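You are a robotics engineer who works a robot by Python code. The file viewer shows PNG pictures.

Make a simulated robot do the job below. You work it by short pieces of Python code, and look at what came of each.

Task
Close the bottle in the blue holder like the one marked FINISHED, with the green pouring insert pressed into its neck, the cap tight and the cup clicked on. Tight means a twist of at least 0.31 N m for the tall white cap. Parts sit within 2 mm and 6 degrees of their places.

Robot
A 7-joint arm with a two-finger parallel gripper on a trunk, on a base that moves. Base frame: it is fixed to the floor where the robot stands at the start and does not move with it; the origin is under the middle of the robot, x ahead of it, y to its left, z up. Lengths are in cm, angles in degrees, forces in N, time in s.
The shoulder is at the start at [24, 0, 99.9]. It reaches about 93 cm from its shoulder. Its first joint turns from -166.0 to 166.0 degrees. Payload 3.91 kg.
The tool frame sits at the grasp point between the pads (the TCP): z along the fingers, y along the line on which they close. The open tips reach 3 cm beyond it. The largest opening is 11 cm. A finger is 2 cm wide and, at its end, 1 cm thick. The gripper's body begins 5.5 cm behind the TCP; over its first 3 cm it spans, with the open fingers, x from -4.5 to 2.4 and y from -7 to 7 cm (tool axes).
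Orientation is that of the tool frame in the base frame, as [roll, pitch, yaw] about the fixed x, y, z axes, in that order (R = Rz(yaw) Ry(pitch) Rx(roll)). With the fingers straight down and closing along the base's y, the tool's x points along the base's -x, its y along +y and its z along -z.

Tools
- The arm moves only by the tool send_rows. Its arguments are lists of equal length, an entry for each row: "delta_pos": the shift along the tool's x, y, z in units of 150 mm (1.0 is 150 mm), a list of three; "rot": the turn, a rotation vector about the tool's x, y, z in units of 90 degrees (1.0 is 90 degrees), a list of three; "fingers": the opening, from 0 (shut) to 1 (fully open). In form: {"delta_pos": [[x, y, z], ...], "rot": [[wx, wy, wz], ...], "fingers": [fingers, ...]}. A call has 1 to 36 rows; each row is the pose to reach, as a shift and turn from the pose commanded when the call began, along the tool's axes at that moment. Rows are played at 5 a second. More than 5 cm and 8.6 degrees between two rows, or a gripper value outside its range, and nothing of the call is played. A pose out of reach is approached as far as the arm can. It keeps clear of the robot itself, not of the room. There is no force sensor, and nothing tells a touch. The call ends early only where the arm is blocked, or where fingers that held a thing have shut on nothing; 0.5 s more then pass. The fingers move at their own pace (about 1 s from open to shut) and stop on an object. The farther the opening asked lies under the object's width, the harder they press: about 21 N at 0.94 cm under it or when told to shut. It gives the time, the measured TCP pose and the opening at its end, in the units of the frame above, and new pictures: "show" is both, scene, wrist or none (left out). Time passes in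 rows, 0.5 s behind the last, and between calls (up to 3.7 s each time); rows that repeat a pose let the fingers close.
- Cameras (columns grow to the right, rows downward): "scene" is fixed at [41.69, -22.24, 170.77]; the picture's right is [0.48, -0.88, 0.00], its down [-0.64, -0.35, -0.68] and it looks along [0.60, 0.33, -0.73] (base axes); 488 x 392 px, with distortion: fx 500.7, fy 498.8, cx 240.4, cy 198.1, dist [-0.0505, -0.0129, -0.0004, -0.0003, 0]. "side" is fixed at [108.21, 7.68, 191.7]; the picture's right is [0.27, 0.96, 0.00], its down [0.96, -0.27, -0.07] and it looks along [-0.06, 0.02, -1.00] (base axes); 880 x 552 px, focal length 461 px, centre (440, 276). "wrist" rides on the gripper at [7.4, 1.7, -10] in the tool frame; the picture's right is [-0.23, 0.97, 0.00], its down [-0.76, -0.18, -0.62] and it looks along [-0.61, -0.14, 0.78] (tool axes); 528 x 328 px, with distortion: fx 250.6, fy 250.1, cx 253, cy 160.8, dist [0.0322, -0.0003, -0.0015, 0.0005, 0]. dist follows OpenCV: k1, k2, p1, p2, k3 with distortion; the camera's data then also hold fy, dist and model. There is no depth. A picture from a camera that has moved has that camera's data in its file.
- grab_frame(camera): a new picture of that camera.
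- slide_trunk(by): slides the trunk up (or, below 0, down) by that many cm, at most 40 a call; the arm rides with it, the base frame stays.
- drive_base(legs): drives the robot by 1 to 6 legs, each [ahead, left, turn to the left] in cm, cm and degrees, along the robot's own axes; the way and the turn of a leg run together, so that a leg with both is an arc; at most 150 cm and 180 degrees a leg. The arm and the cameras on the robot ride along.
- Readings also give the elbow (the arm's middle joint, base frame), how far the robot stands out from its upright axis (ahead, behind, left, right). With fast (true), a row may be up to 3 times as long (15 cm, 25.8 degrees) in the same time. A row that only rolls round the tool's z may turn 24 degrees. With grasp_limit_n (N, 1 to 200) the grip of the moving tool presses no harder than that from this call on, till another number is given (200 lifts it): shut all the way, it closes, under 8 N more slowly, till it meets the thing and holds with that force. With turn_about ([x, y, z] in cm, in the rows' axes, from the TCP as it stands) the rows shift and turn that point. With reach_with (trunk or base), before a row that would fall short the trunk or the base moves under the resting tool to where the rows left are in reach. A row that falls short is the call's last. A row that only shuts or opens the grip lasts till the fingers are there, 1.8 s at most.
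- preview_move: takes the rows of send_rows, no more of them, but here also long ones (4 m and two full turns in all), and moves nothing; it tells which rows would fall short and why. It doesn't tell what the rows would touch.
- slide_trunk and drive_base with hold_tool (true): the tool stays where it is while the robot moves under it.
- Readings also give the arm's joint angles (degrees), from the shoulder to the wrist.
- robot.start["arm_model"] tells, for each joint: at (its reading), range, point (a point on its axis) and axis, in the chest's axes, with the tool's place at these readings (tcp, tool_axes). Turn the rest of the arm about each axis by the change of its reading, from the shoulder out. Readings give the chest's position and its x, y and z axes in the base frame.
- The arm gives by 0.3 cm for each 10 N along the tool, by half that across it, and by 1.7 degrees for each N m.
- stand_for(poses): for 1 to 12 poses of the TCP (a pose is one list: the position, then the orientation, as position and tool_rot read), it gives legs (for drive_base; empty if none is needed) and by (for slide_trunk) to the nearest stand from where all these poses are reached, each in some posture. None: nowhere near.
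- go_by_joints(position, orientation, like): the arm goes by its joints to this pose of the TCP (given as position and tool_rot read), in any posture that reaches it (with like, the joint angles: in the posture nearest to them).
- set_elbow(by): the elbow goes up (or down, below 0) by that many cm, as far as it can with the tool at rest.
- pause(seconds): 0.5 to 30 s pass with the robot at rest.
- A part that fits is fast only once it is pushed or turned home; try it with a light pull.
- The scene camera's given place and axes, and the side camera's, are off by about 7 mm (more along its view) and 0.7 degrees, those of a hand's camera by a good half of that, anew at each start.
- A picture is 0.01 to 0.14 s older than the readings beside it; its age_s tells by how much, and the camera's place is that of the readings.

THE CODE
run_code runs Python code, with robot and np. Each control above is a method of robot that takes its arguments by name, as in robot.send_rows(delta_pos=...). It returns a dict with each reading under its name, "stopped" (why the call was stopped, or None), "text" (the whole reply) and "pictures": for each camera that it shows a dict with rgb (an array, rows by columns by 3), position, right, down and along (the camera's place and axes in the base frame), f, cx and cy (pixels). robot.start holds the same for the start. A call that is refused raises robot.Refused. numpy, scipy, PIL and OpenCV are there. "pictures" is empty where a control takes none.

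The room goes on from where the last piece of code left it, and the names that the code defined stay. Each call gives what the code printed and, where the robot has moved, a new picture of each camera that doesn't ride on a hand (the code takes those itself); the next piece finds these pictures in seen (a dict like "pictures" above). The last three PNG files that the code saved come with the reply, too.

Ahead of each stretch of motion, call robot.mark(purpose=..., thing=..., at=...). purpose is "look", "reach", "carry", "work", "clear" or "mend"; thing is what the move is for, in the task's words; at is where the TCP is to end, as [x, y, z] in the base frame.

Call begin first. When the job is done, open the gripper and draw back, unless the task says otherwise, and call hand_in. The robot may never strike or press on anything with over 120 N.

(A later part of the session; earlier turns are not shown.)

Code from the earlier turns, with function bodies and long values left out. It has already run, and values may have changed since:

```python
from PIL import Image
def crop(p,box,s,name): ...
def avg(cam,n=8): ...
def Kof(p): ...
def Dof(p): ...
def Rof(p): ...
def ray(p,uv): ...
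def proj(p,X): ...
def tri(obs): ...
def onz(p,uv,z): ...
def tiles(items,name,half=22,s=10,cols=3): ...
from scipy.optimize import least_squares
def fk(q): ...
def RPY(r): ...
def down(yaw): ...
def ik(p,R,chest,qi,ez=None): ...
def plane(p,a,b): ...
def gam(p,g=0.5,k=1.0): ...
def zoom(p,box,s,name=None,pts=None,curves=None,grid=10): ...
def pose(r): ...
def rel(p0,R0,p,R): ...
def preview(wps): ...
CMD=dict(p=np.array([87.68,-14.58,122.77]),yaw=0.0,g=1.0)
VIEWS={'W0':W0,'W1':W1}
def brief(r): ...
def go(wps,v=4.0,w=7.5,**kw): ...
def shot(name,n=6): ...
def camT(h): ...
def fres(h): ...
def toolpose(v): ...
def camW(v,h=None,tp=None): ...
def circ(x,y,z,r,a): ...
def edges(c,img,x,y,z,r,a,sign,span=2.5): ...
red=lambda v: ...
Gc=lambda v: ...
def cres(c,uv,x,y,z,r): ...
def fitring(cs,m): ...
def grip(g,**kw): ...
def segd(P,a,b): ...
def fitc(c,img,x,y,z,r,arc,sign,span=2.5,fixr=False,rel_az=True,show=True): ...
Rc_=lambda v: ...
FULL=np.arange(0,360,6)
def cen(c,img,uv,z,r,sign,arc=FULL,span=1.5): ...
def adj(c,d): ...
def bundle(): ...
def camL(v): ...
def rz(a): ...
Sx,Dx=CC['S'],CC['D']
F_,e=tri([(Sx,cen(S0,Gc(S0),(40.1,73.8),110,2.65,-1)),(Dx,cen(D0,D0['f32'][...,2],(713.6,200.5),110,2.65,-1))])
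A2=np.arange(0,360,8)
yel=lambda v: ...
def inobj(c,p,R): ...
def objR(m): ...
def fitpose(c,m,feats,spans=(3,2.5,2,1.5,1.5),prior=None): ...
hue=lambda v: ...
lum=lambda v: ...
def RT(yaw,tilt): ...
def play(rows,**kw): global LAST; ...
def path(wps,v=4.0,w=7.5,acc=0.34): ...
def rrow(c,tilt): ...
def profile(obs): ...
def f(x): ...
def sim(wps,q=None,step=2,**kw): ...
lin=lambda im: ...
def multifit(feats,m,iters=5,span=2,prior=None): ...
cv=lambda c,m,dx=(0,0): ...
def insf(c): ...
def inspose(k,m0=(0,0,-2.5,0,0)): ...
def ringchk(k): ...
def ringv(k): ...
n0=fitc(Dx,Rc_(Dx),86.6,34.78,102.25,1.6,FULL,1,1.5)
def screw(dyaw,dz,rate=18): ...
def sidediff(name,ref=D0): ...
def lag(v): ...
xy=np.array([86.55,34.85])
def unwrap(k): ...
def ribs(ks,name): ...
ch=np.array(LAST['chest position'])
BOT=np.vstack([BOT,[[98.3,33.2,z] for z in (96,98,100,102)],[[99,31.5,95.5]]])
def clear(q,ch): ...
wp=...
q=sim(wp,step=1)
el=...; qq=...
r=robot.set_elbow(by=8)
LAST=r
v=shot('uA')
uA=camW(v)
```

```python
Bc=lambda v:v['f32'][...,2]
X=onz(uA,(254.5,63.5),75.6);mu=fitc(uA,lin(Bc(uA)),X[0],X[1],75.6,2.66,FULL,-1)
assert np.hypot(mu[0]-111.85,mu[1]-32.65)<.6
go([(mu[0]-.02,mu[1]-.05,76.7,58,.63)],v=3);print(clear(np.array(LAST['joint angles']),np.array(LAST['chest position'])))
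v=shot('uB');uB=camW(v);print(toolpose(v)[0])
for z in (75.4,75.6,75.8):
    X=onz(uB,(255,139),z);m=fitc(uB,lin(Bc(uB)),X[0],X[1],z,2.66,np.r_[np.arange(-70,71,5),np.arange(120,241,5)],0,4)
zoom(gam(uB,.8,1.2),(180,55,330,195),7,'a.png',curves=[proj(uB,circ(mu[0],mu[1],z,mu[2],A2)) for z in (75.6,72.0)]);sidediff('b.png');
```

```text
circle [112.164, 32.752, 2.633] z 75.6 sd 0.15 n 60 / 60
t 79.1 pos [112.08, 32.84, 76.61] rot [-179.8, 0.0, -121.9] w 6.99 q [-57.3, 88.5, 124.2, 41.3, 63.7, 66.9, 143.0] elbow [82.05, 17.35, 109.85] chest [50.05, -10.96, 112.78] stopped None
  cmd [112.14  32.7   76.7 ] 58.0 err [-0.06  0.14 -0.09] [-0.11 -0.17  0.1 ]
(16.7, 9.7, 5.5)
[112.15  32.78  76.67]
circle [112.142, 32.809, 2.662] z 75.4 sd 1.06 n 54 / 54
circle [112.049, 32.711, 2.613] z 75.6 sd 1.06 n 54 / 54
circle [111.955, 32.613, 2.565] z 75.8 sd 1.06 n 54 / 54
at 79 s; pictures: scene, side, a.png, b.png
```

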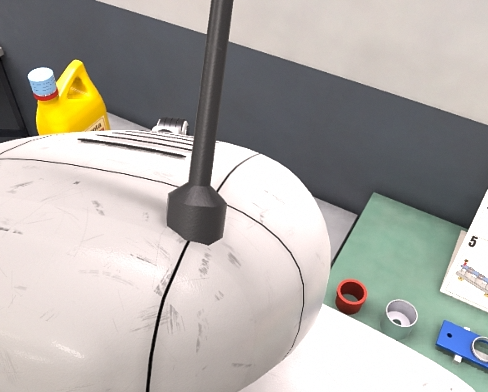

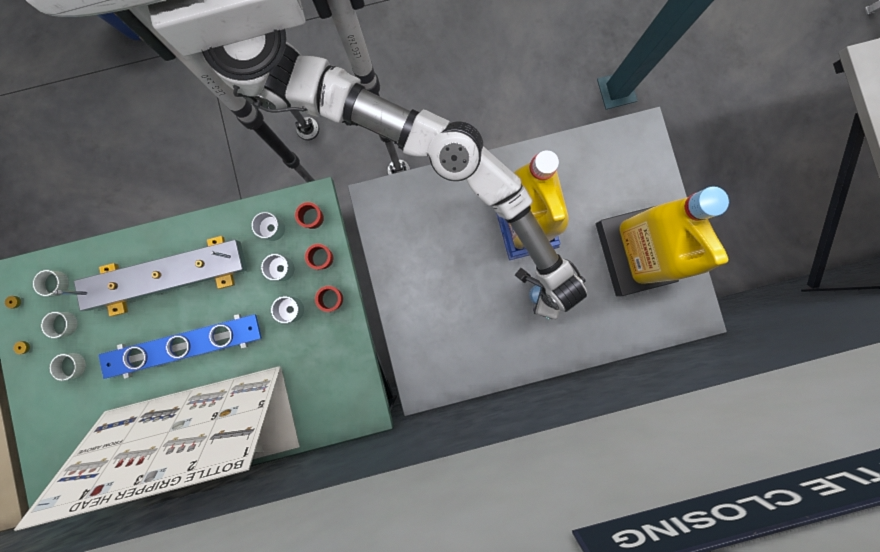

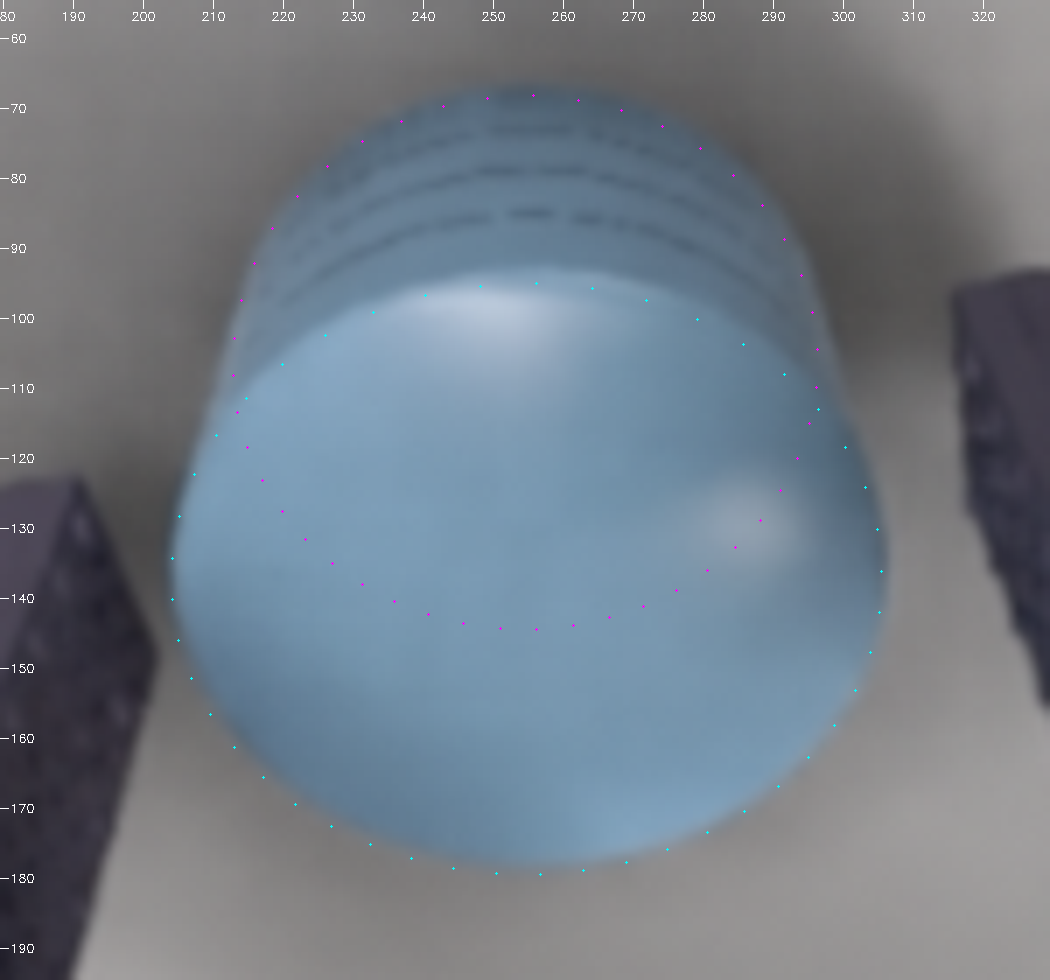

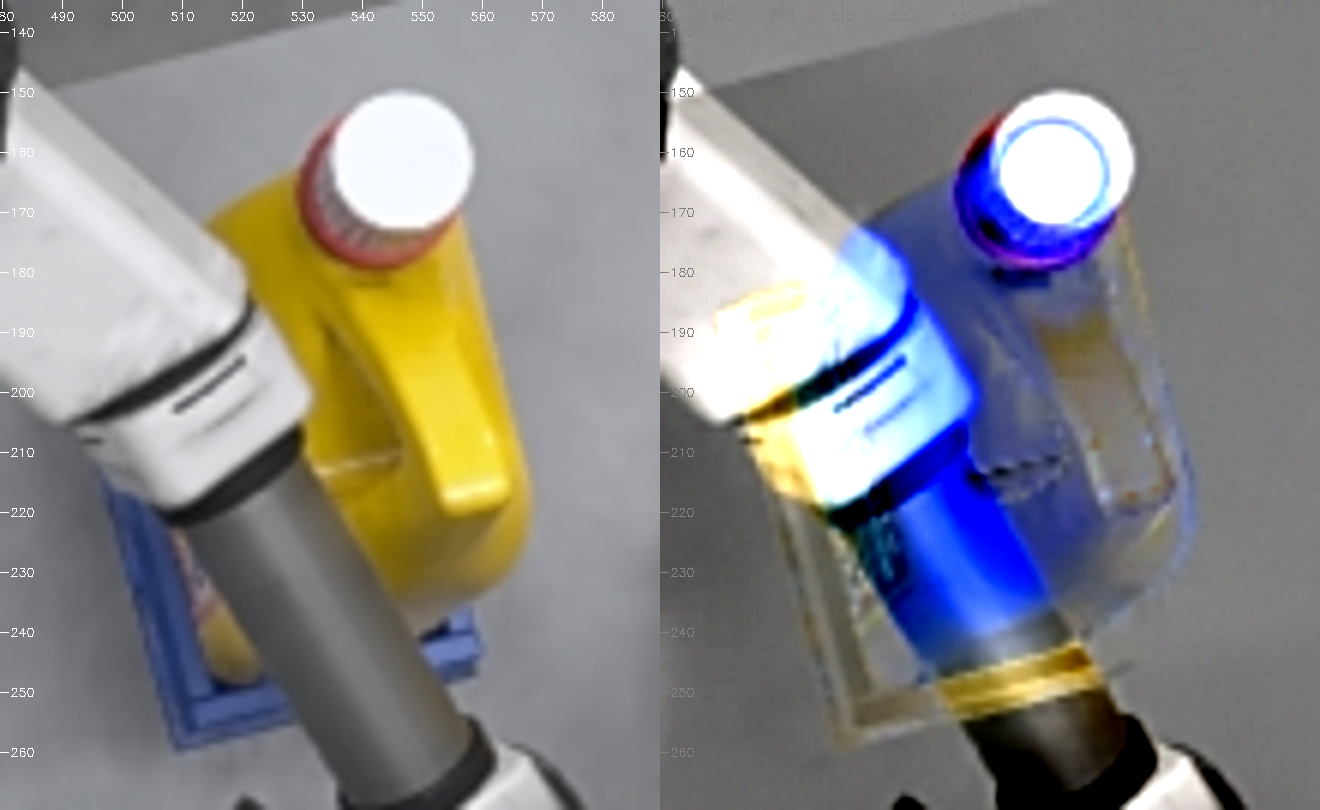

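```python
def sidecam(D):
    Dq=dict(D);Dq.update({k:Dx[k] for k in ('position','right','down','along')});return Dq
Dq=sidecam(avg('side',8));cp=fitc(Dq,Bc(Dq),86.6,34.78,103.35,2.27,FULL,-1,1.5);print('cap shift from neck',cp[:2]-n0[:2])
grip(0);v=shot('uC');print(toolpose(v)[0])
assert 4.9<LAST['gripper_width']<5.5
tgt=np.array([86.54,34.79])+cp[:2]-n0[:2]
robot.mark(purpose='carry',thing='cup',at=[86.55,34.8,106.2])
wp=[(112.1,31.5,84,58,0),(110.5,30,101,58,0),(101,31.5,112,56,0),(88.5,34.3,112.5,55,0),(*tgt,109.3,55,0)]
sim(wp,step=2)
go(wp);v=shot('uD');uD=camW(v);p_,R_=toolpose(v);print(p_)
zoom(gam(uD,.8,1.2),(180,35,330,190),7,'a.png',curves=[proj(uD,circ(*tgt,103.35,2.27,A2)),proj(uD,circ(*tgt,100.6,2.27,A2))]);
```

```text
circle [86.606, 34.842, 2.289] z 103.35 sd 0.12 n 60 / 60
cap shift from neck [-0.04  0.1 ]
t 80.2 pos [112.05, 32.85, 76.63] rot [-179.8, 0.0, -121.9] w 5.17 q [-57.4, 88.6, 124.3, 41.5, 63.7, 66.9, 142.9] elbow [81.87, 18.04, 109.63] chest [50.04, -10.96, 112.78] stopped None
  cmd [112.14  32.7   76.7 ] 58.0 err [-0.09  0.15 -0.07] [-0.11 -0.17  0.1 ]
[112.12  32.79  76.69]
[112.1  32.5  78.   58.    0.    0. ] [-58.  90. 124.  44.  64.  67. 142.] 0.0 [ 81.  18. 111.] clear (17.0, 9.8, 5.6)
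[112.1  31.5  84.2  58.    0.    0. ] [-61.  98. 123.  53.  63.  70. 138.] 0.0 [ 80.  19. 116.] clear (19.3, 12.6, 8.8)
[111.7  30.6  91.7  58.    0.    0. ] [-64. 105. 120.  58.  60.  74. 136.] 0.0 [ 78.  19. 120.] clear (23.0, 17.3, 14.3)
[110.8  30.   99.1  58.    0.    0. ] [-66. 112. 117.  61.  57.  79. 136.] 0.0 [ 77.  19. 125.] clear (27.0, 22.3, 20.2)
[108.2  30.3 106.1  57.5   0.    0. ] [-70. 118. 114.  64.  54.  84. 137.] 0.0 [ 74.  18. 129.] clear (31.3, 27.2, 25.8)
[103.   31.2 111.3  56.3   0.    0. ] [-79. 124. 109.  70.  52.  86. 140.] 0.0 [ 69.  18. 132.] clear (36.2, 31.8, 29.9)
[ 95.7  32.6 112.3  55.4   0.    0. ] [-93. 124. 100.  80.  55.  87. 141.] 0.0 [ 62.  19. 132.] clear (39.6, 34.0, 29.8)
[ 88.4  34.3 112.5  55.    0.    0. ] [-105.  124.   95.   87.   56.   87.  146.] 0.0 [ 56.  19. 133.] clear (43.2, 37.0, 29.6)
[ 86.5  34.9 109.3  55.    0.    0. ] [-108.  122.   97.   91.   58.   84.  146.] 0.0 [ 54.  19. 132.] clear (43.5, 36.4, 26.4)
t 84.1 pos [86.35, 34.96, 109.38] rot [179.8, -0.1, -125.0] w 5.17 q [-107.7, 108.7, 83.2, 90.7, 71.2, 96.4, 140.0] elbow [52.83, 22.45, 124.63] chest [49.91, -10.95, 112.76] stopped None
  cmd [ 86.5   34.89 109.3 ] 55.0 err [-0.15  0.07  0.08] [ 0.03  0.22 -0.  ]
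[ 86.35  34.9  109.39]
at 84 s; pictures: scene, side, a.png
```

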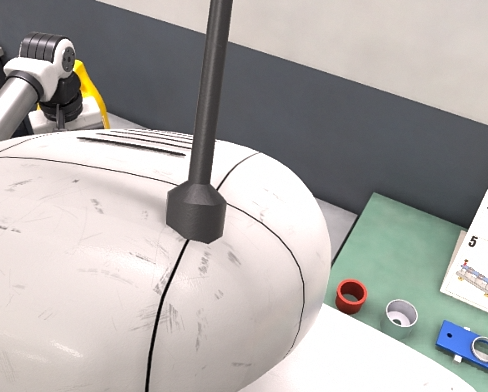

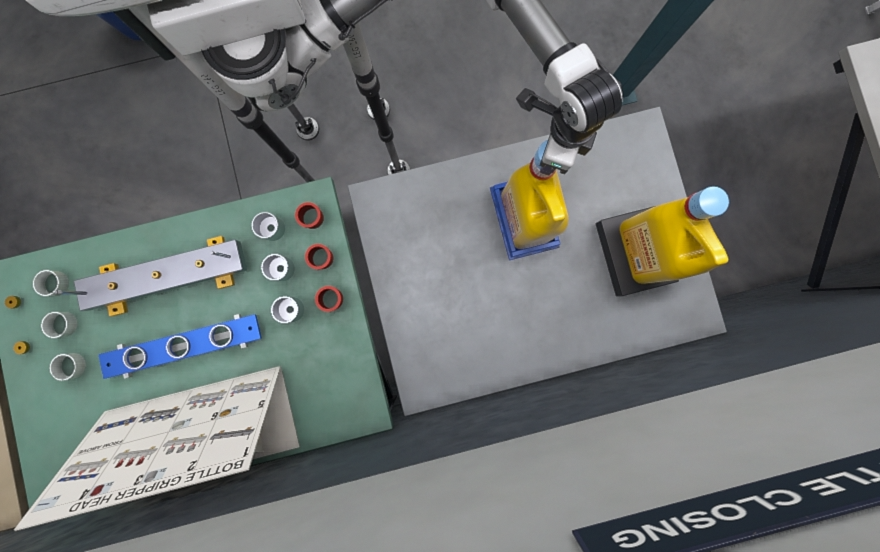

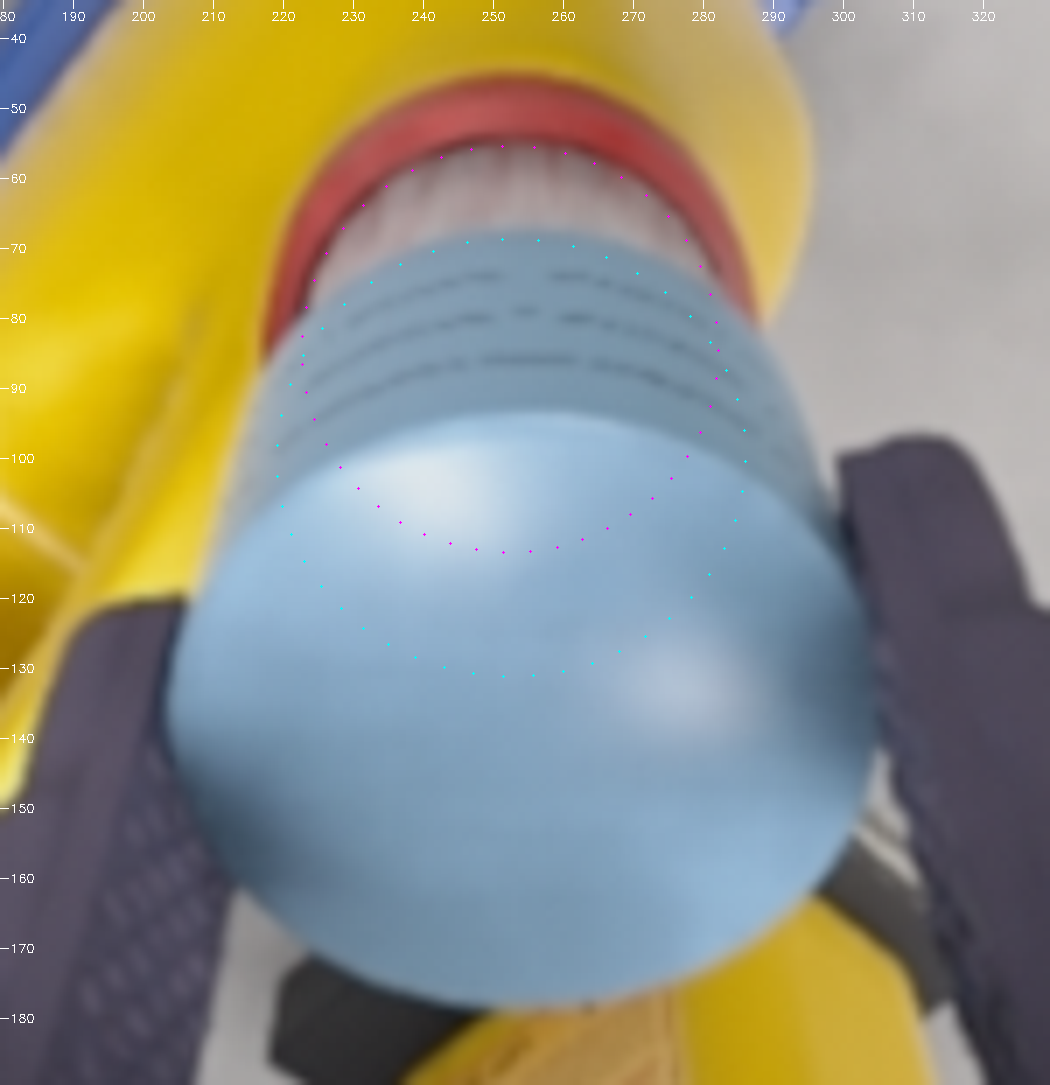

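```python
L=camL(VIEWS['uD'])
ub=fitc(L,Rc_(L),0,0,-4.68,2.645,np.arange(128,233,4),1,2.5,fixr=True)
for z in (-1.1,-1.2,-1.3): fitc(L,lin(Bc(L)),0,0,z,2.645,np.r_[np.arange(-60,30,4),np.arange(130,231,5)],-1,2.5)
for f_ in (lambda c:lin(Gc(c)),Gc):
    cc=fitc(uD,f_(uD),*tgt,100.6,2.27,np.arange(112,249,4),-1,2.5,fixr=True)
    # the same edge while the cap was held, for its bias
    LM=camL(VIEWS['cM0']);fitc(LM,f_(LM),0,0,100.6-104.37,2.27,np.arange(120,241,4),-1,2.5,fixr=True)
fitc(LM,lum(LM),0,0,-1.02,2.26,np.arange(130,231,4),0,2.5,fixr=True)
print('cup rim world',p_+R_@down(0).T@np.array([ub[0],ub[1],-4.68]))
```

```text
circle [-0.054, -0.016, 2.645] z -4.68 sd 0.71 n 25 / 27
circle [-0.067, 0.005, 2.626] z -1.1 sd 0.58 n 42 / 44
circle [-0.002, -0.01, 2.649] z -1.2 sd 0.57 n 42 / 44
circle [0.066, -0.023, 2.674] z -1.3 sd 0.59 n 42 / 44
circle [86.476, 34.931, 2.27] z 100.6 sd 0.22 n 31 / 35
circle [-0.043, -0.009, 2.27] z -3.7700000000000102 sd 0.44 n 22 / 31
circle [86.462, 34.913, 2.27] z 100.6 sd 0.21 n 35 / 35
circle [-0.064, -0.003, 2.27] z -3.7700000000000102 sd 0.28 n 30 / 31
circle [-0.052, 0.006, 2.26] z -1.02 sd 0.16 n 26 / 26
cup rim world [ 86.31  34.86 104.71]
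at 84 s; pictures: none, as the robot has not moved
```

```python
xy=CMD['p'][:2]+[.13,.02]
play([[*xy,z,55,0] for z in (108.9,108.5,108.25)]);v=shot('uE');uE=camW(v);p_,R_=toolpose(v)
cc=fitc(uE,Gc(uE),*tgt,100.6,2.27,np.arange(122,239,4),-1,2.5,fixr=True)
d=cc[:2]-(p_+R_@down(0).T@np.array([-.03,-.01,-4.68]))[:2];print(p_,'offset',d)
if np.linalg.norm(d)<.13:
    xy=xy+d*.8
    play([[*xy,z,55,0] for z in (108.15,107.9,107.65,107.4)]);v=shot('uF');print(toolpose(v)[0])
zoom(gam(v,.8,1.2),(180,35,330,190),7,'a.png');
```

```text
t 84.9 pos [86.51, 34.91, 108.28] rot [179.8, -0.2, -125.0] w 5.17 q [-107.5, 107.9, 83.9, 91.2, 72.0, 95.6, 139.7] elbow [53.06, 22.79, 124.24] chest [49.91, -10.94, 112.76] stopped None
  cmd [ 86.63  34.91 108.25] 55.0 err [-0.12  0.    0.03] [-0.05  0.28 -0.  ]
circle [86.464, 34.849, 2.27] z 100.6 sd 0.17 n 30 / 30
[ 86.55  34.88 108.31] offset [-0.06 -0.  ]
t 86.0 pos [86.66, 34.86, 107.41] rot [179.8, -0.1, -125.0] w 5.17 q [-107.7, 107.3, 84.4, 91.9, 72.6, 94.9, 139.4] elbow [52.72, 22.72, 124.06] chest [49.91, -10.94, 112.76] stopped None
  cmd [ 86.58  34.9  107.4 ] 55.0 err [ 0.08 -0.04  0.01] [ 0.03  0.22 -0.  ]
[ 86.62  34.84 107.46]
at 86 s; pictures: scene, side, a.png
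```

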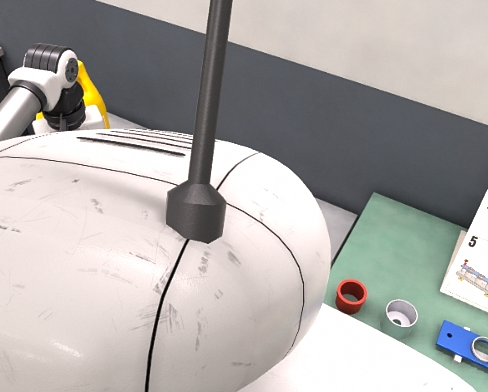

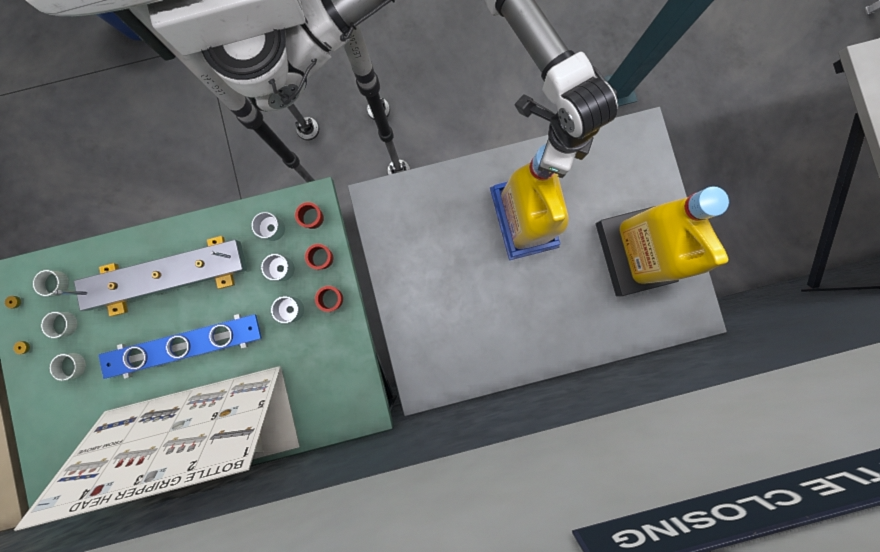

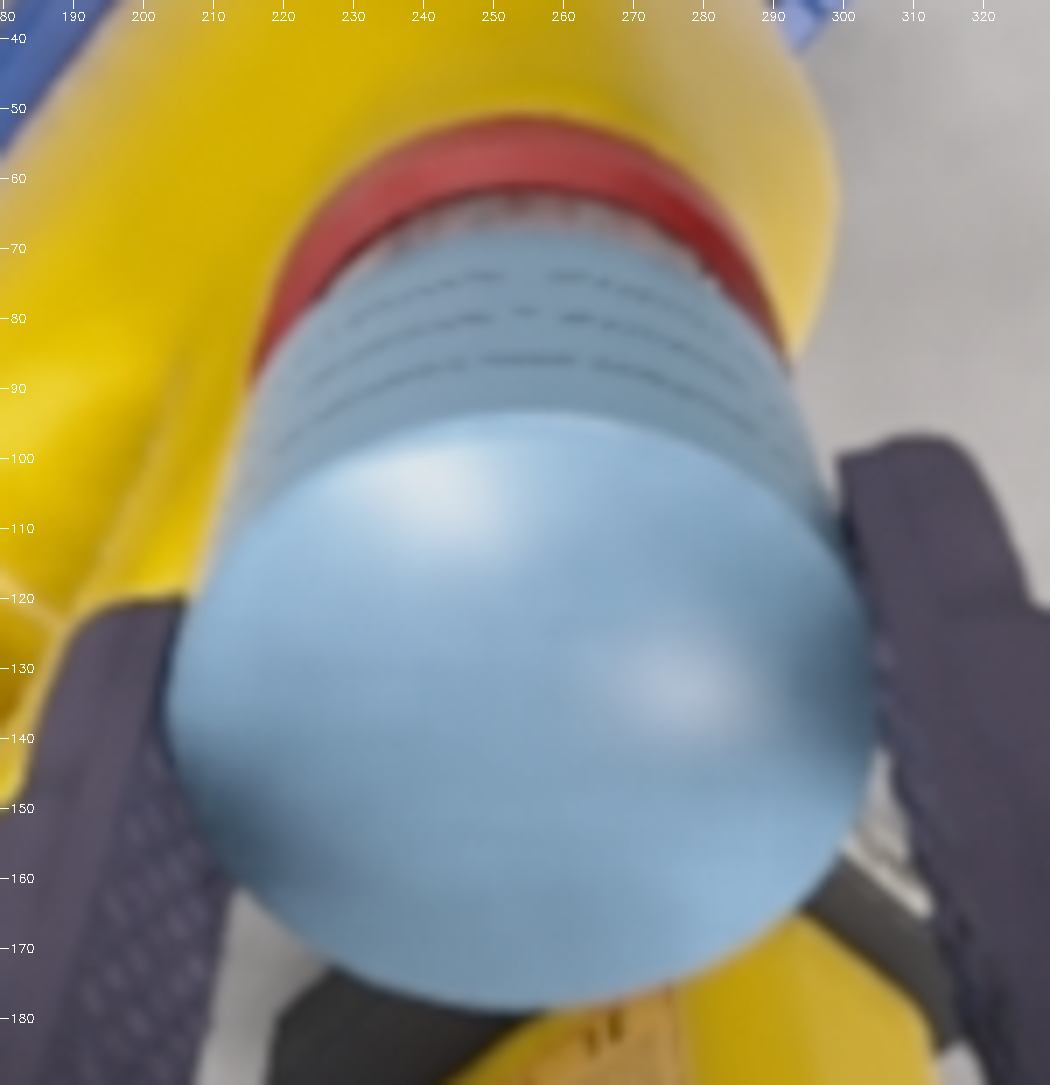

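```python
robot.mark(purpose='work',thing='cup',at=[86.55,34.88,106.15])
xy=xy+[-.03,0]
play([[*xy,z,55,0] for z in (107.0,106.6,106.2,105.85,105.55,105.3)]);v=shot('uG');p_,R_=toolpose(v);print(p_)
def cuptop(k):
    L=camL(VIEWS[k]);uv=edges(L,lin(Bc(L)),0,-.01,-1.2,2.649,-12+np.r_[np.arange(-50,30,4)],0,5)
    z=least_squares(lambda z:cres(L,uv,0,-.01,z[0],2.649),[-1.2],loss='soft_l1',f_scale=.3).x[0];print(k,'top in hand',round(z,2),'world',round(toolpose(VIEWS[k])[0][2]+z,2))
cuptop('uF');cuptop('uG')
zoom(gam(v,.8,1.2),(180,35,330,190),7,'a.png');
```

```text
t 87.4 pos [86.4, 34.96, 105.96] rot [180.0, 0.1, -125.1] w 5.17 q [-107.9, 106.2, 85.4, 92.7, 73.7, 93.7, 139.1] elbow [52.72, 22.73, 123.16] chest [49.9, -11.09, 112.9] stopped None
  cmd [ 86.55  34.9  105.3 ] 55.0 err [-0.15  0.06  0.66] [ 0.08 -0.06 -0.1 ]
[ 86.45  34.97 106.02]
uF top in hand -1.19 world 106.27
uG top in hand -1.19 world 104.83
at 87 s; pictures: scene, side, a.png
```

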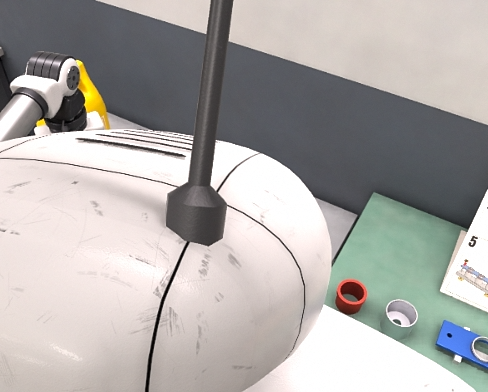

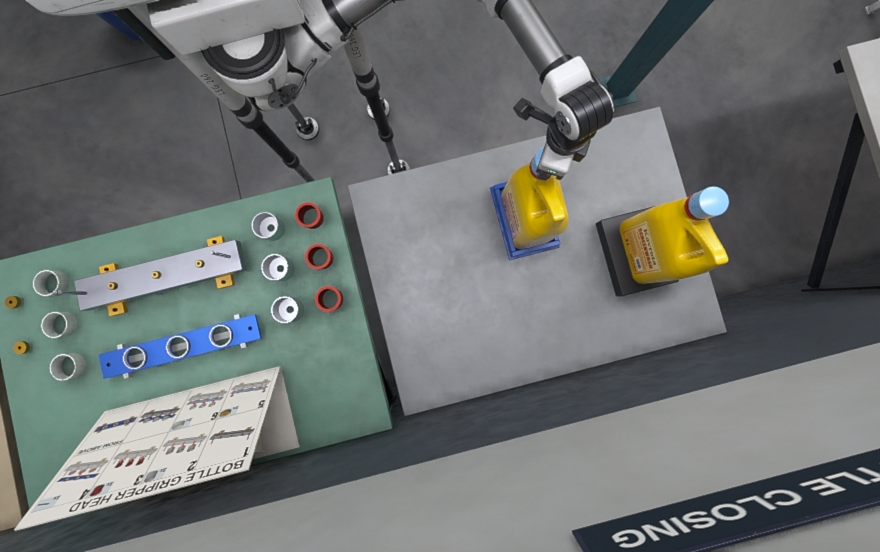

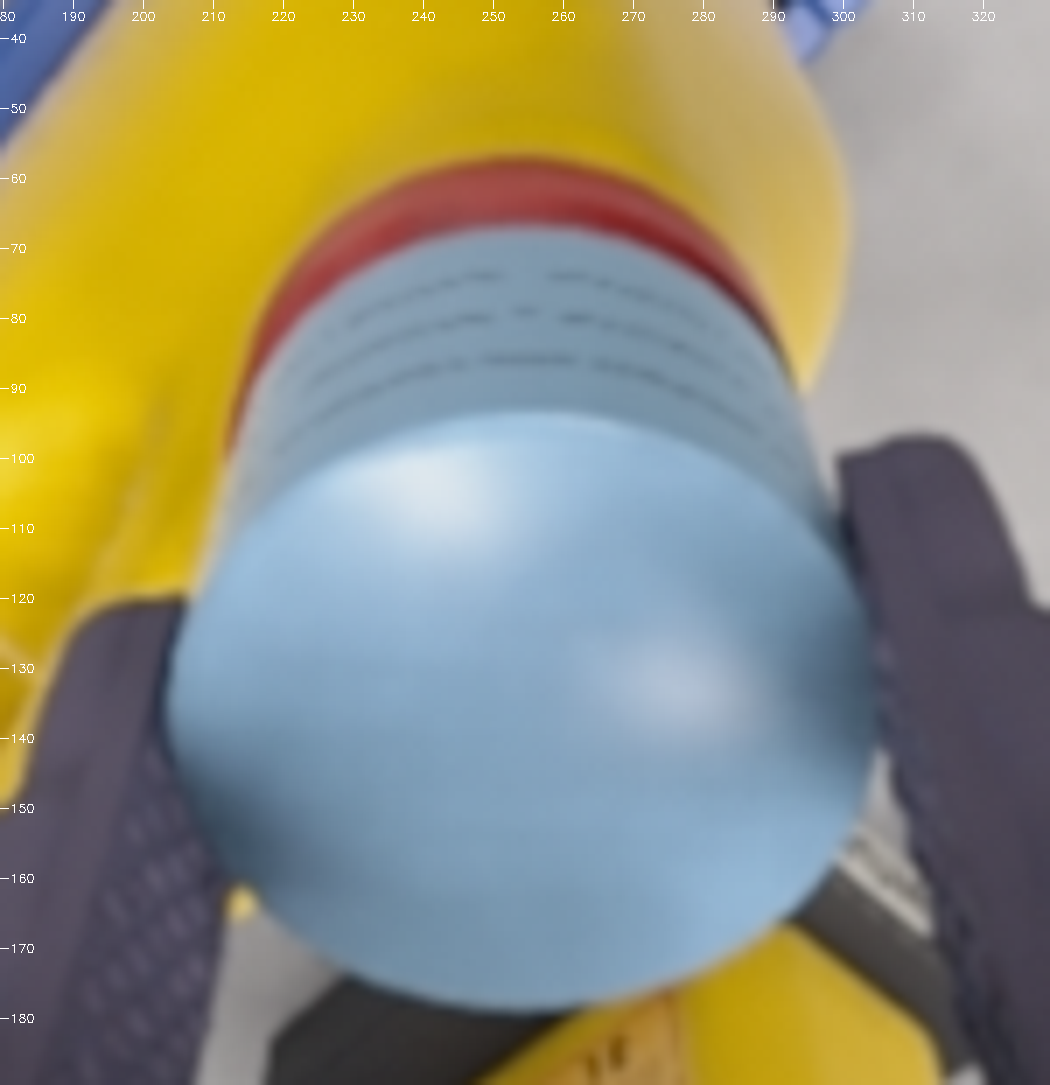

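```python
play([[*xy,z,55,0] for z in (105.7,106.05,106.28)]);v=shot('uH');print(toolpose(v)[0])
cuptop('uH');print([(k,ringv(k)) for k in ['uE','uF','uG','uH']])
zoom(gam(v,.8,1.2),(180,35,330,190),7,'a.png');
```

```text
t 88.2 pos [86.41, 34.97, 105.96] rot [180.0, 0.0, -125.1] w 5.17 q [-108.0, 106.3, 85.2, 92.8, 73.6, 93.8, 139.1] elbow [52.72, 22.73, 123.16] chest [49.93, -10.95, 112.71] stopped None
  cmd [ 86.55  34.9  106.28] 55.0 err [-0.14  0.07 -0.32] [ 0.   0.  -0.1]
[ 86.46  34.98 106.02]
uH top in hand -1.19 world 104.83
[('uE', np.float64(46.7)), ('uF', np.float64(50.85)), ('uG', np.float64(56.8)), ('uH', np.float64(56.85))]
at 88 s; pictures: scene, side, a.png
```

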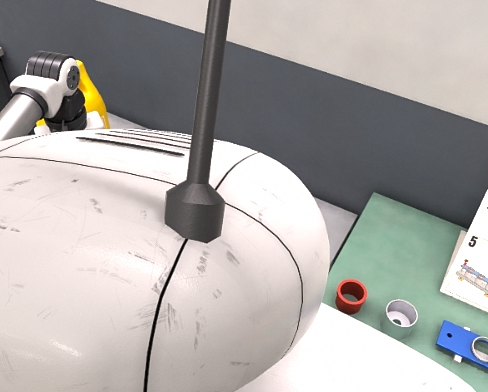

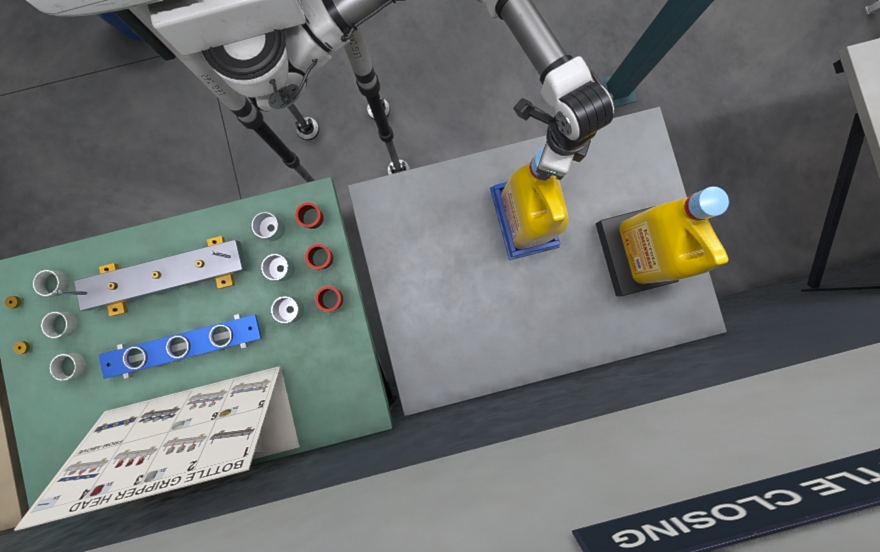

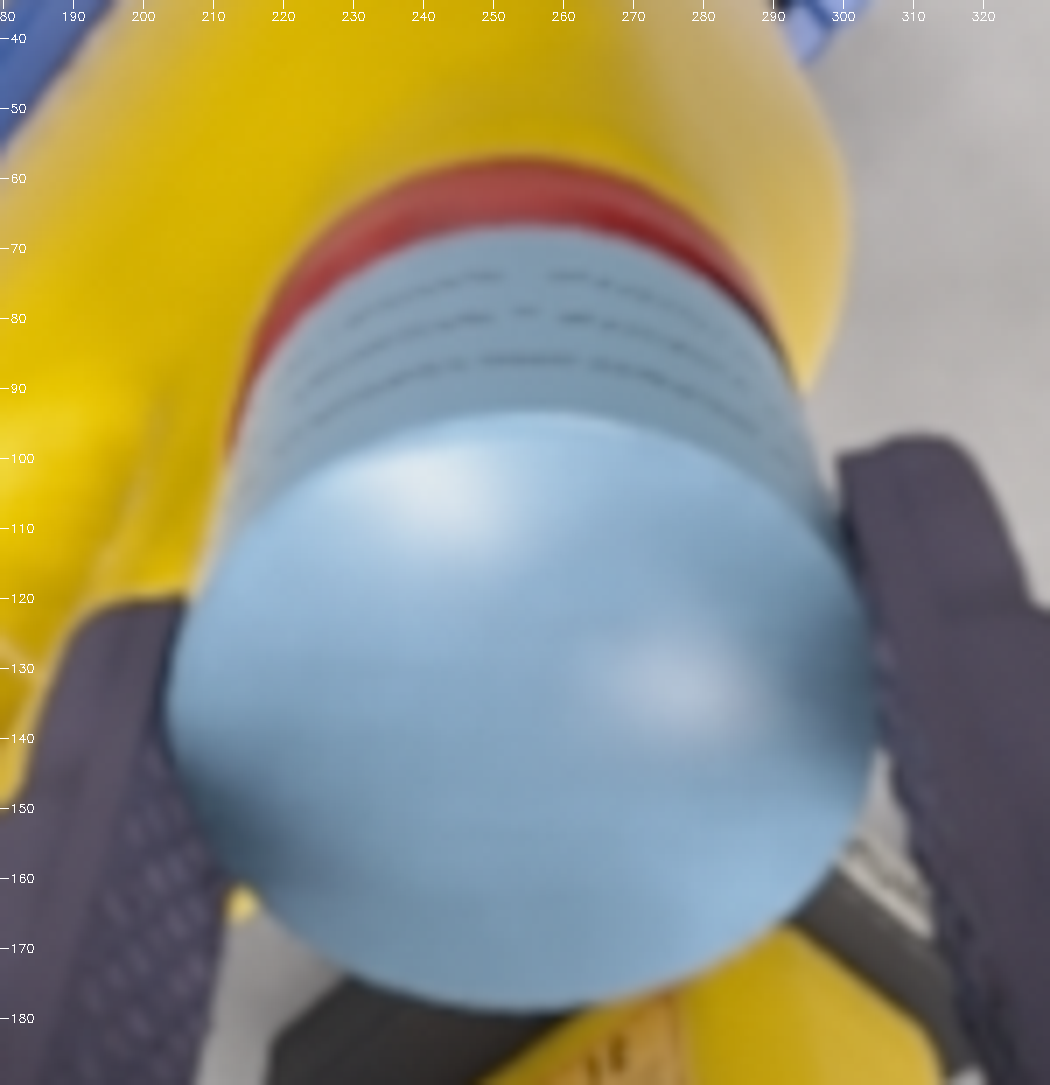

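```python
robot.mark(purpose='clear',thing='cup',at=[83,20,116])
play([[*xy,106.0,55,.7]]*3)
assert LAST['gripper_width']>6.8
go([(86.2,33.8,111.5,57,.95),(83,20,116,62,1)]);v=shot('end');e=camW(v)
crop(gam(v,.8,1.1),(0,0,528,328),2,'a.png')
DE=sidecam(avg('side',10))
t=fitc(DE,Bc(DE),86.6,34.85,104.83,2.65,FULL,-1,1.5);tf=fitc(DE,Bc(DE),F_[0],F_[1],F_[2],2.65,FULL,-1,1.5)
for nm,c,z in (('ours',t,104.83),('finished',tf,F_[2])):
    az=np.degrees(np.arctan2(c[1]-DE['position'][1],c[0]-DE['position'][0]));uv=edges(DE,Gc(DE),c[0],c[1],z-5.05,2.71,az+np.arange(130,231,5),1)
    print(nm,'cup top to ring underside',z-least_squares(lambda zz:cres(DE,uv,c[0],c[1],zz[0],2.71),[z-5]).x)
Image.fromarray(np.hstack([zoom(DE,(515,135,575,195),10),zoom(DE,(676,172,736,232),10)])).save('b.png')
u=proj(e,[86.5,34.9,102.5])[0].astype(int);zoom(gam(e,.8,1.2),(int(u[0])-50,int(u[1])-50,int(u[0])+50,int(u[1])+50),9,'c.png',curves=[proj(e,circ(86.5,34.9,z,r,A2)) for z,r in ((104.83,2.65),(99.84,2.71))]);
```

```text
t 89.1 pos [86.6, 34.85, 105.99] rot [180.0, 0.0, -125.1] w 7.67 q [-107.9, 106.2, 85.2, 92.9, 73.6, 93.8, 139.0] elbow [52.72, 22.73, 123.16] chest [49.92, -10.99, 112.74] stopped None
  cmd [ 86.55  34.9  106.  ] 55.0 err [ 0.05 -0.05 -0.01] [ 0.   0.  -0.1]
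t 91.1 pos [82.97, 20.13, 116.05] rot [179.9, -0.1, -117.8] w 10.91 q [-115.8, 109.9, 64.8, 113.7, 60.9, 103.4, 112.1] elbow [48.39, 20.32, 126.94] chest [49.98, -11.02, 112.88] stopped None
  cmd [ 83.  20. 116.] 62.0 err [-0.03  0.13  0.05] [-0.04  0.14  0.2 ]
circle [86.585, 34.887, 2.656] z 104.83 sd 0.09 n 60 / 60
circle [103.077, 60.316, 2.687] z 108.81807249342887 sd 0.13 n 60 / 60
ours cup top to ring underside [5.19]
finished cup top to ring underside [5.1]
at 91 s; pictures: scene, side, a.png, b.png, c.png
```

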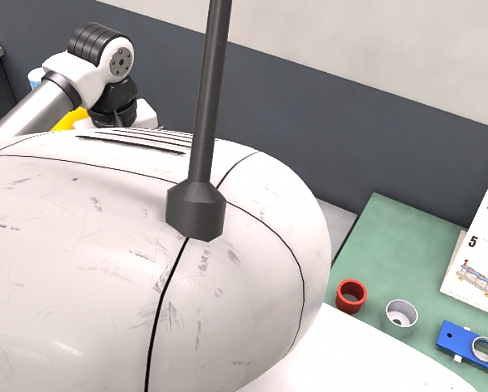

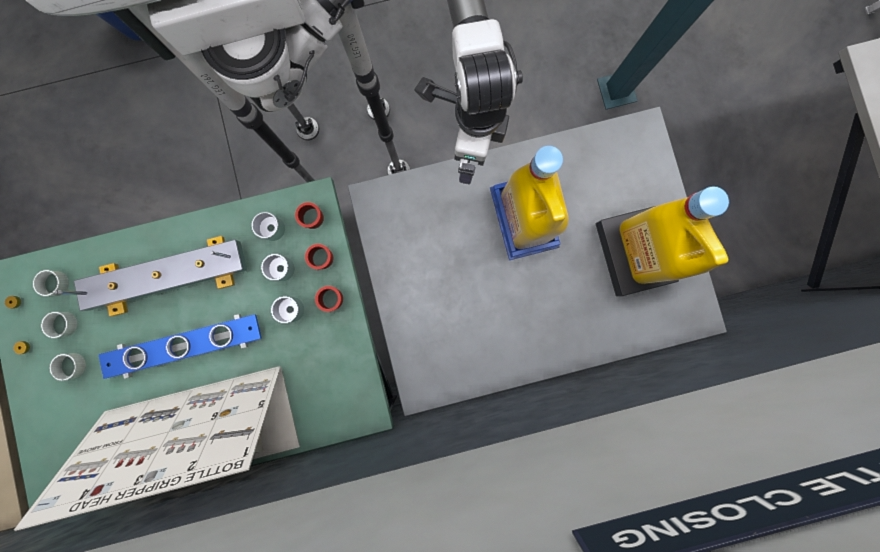

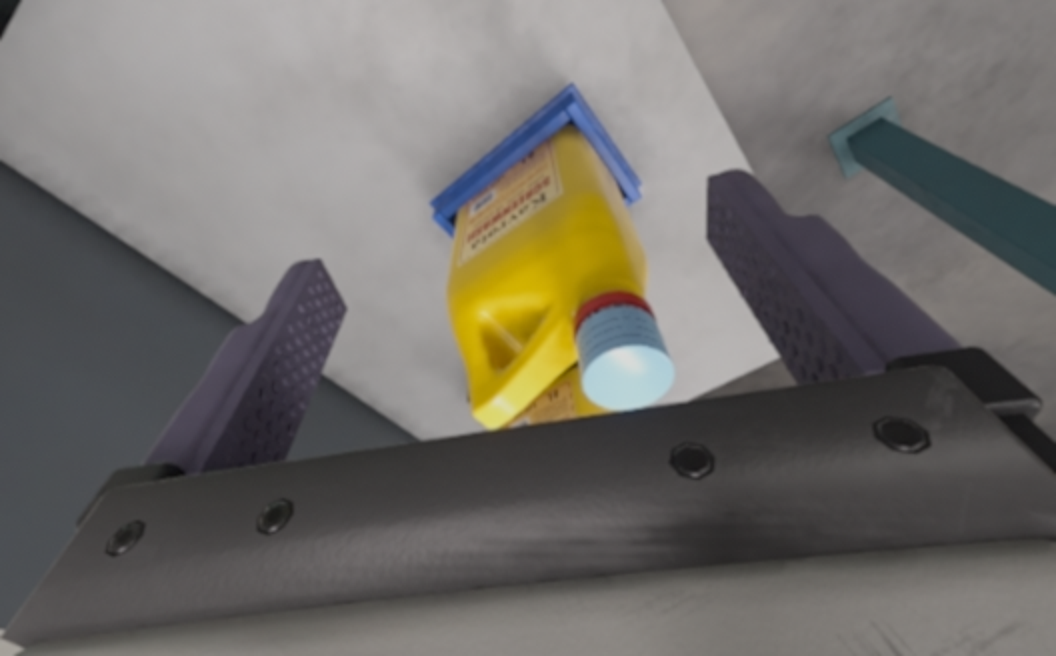

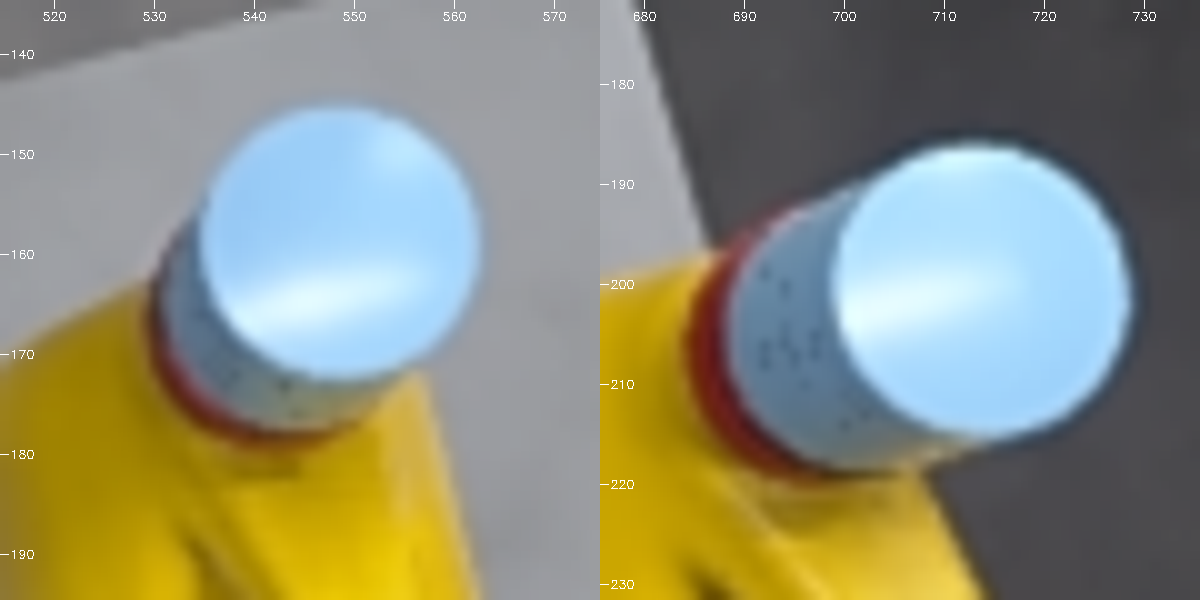

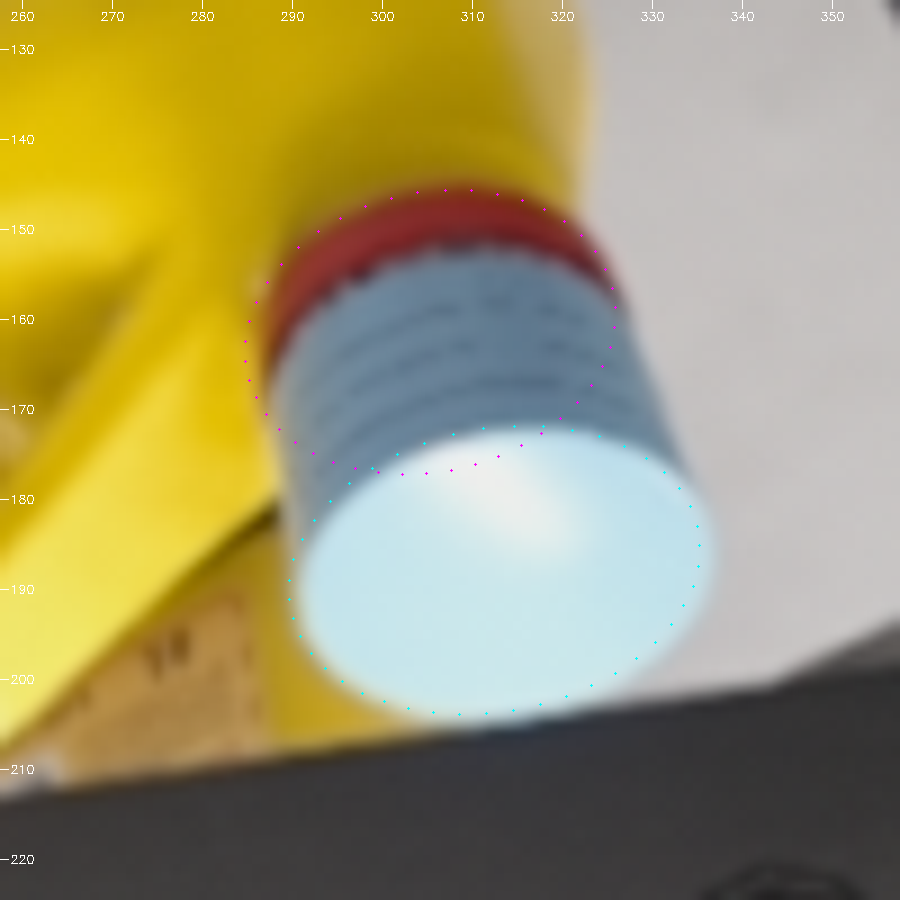

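Request:
hand_in()

```text
Handed in.
```

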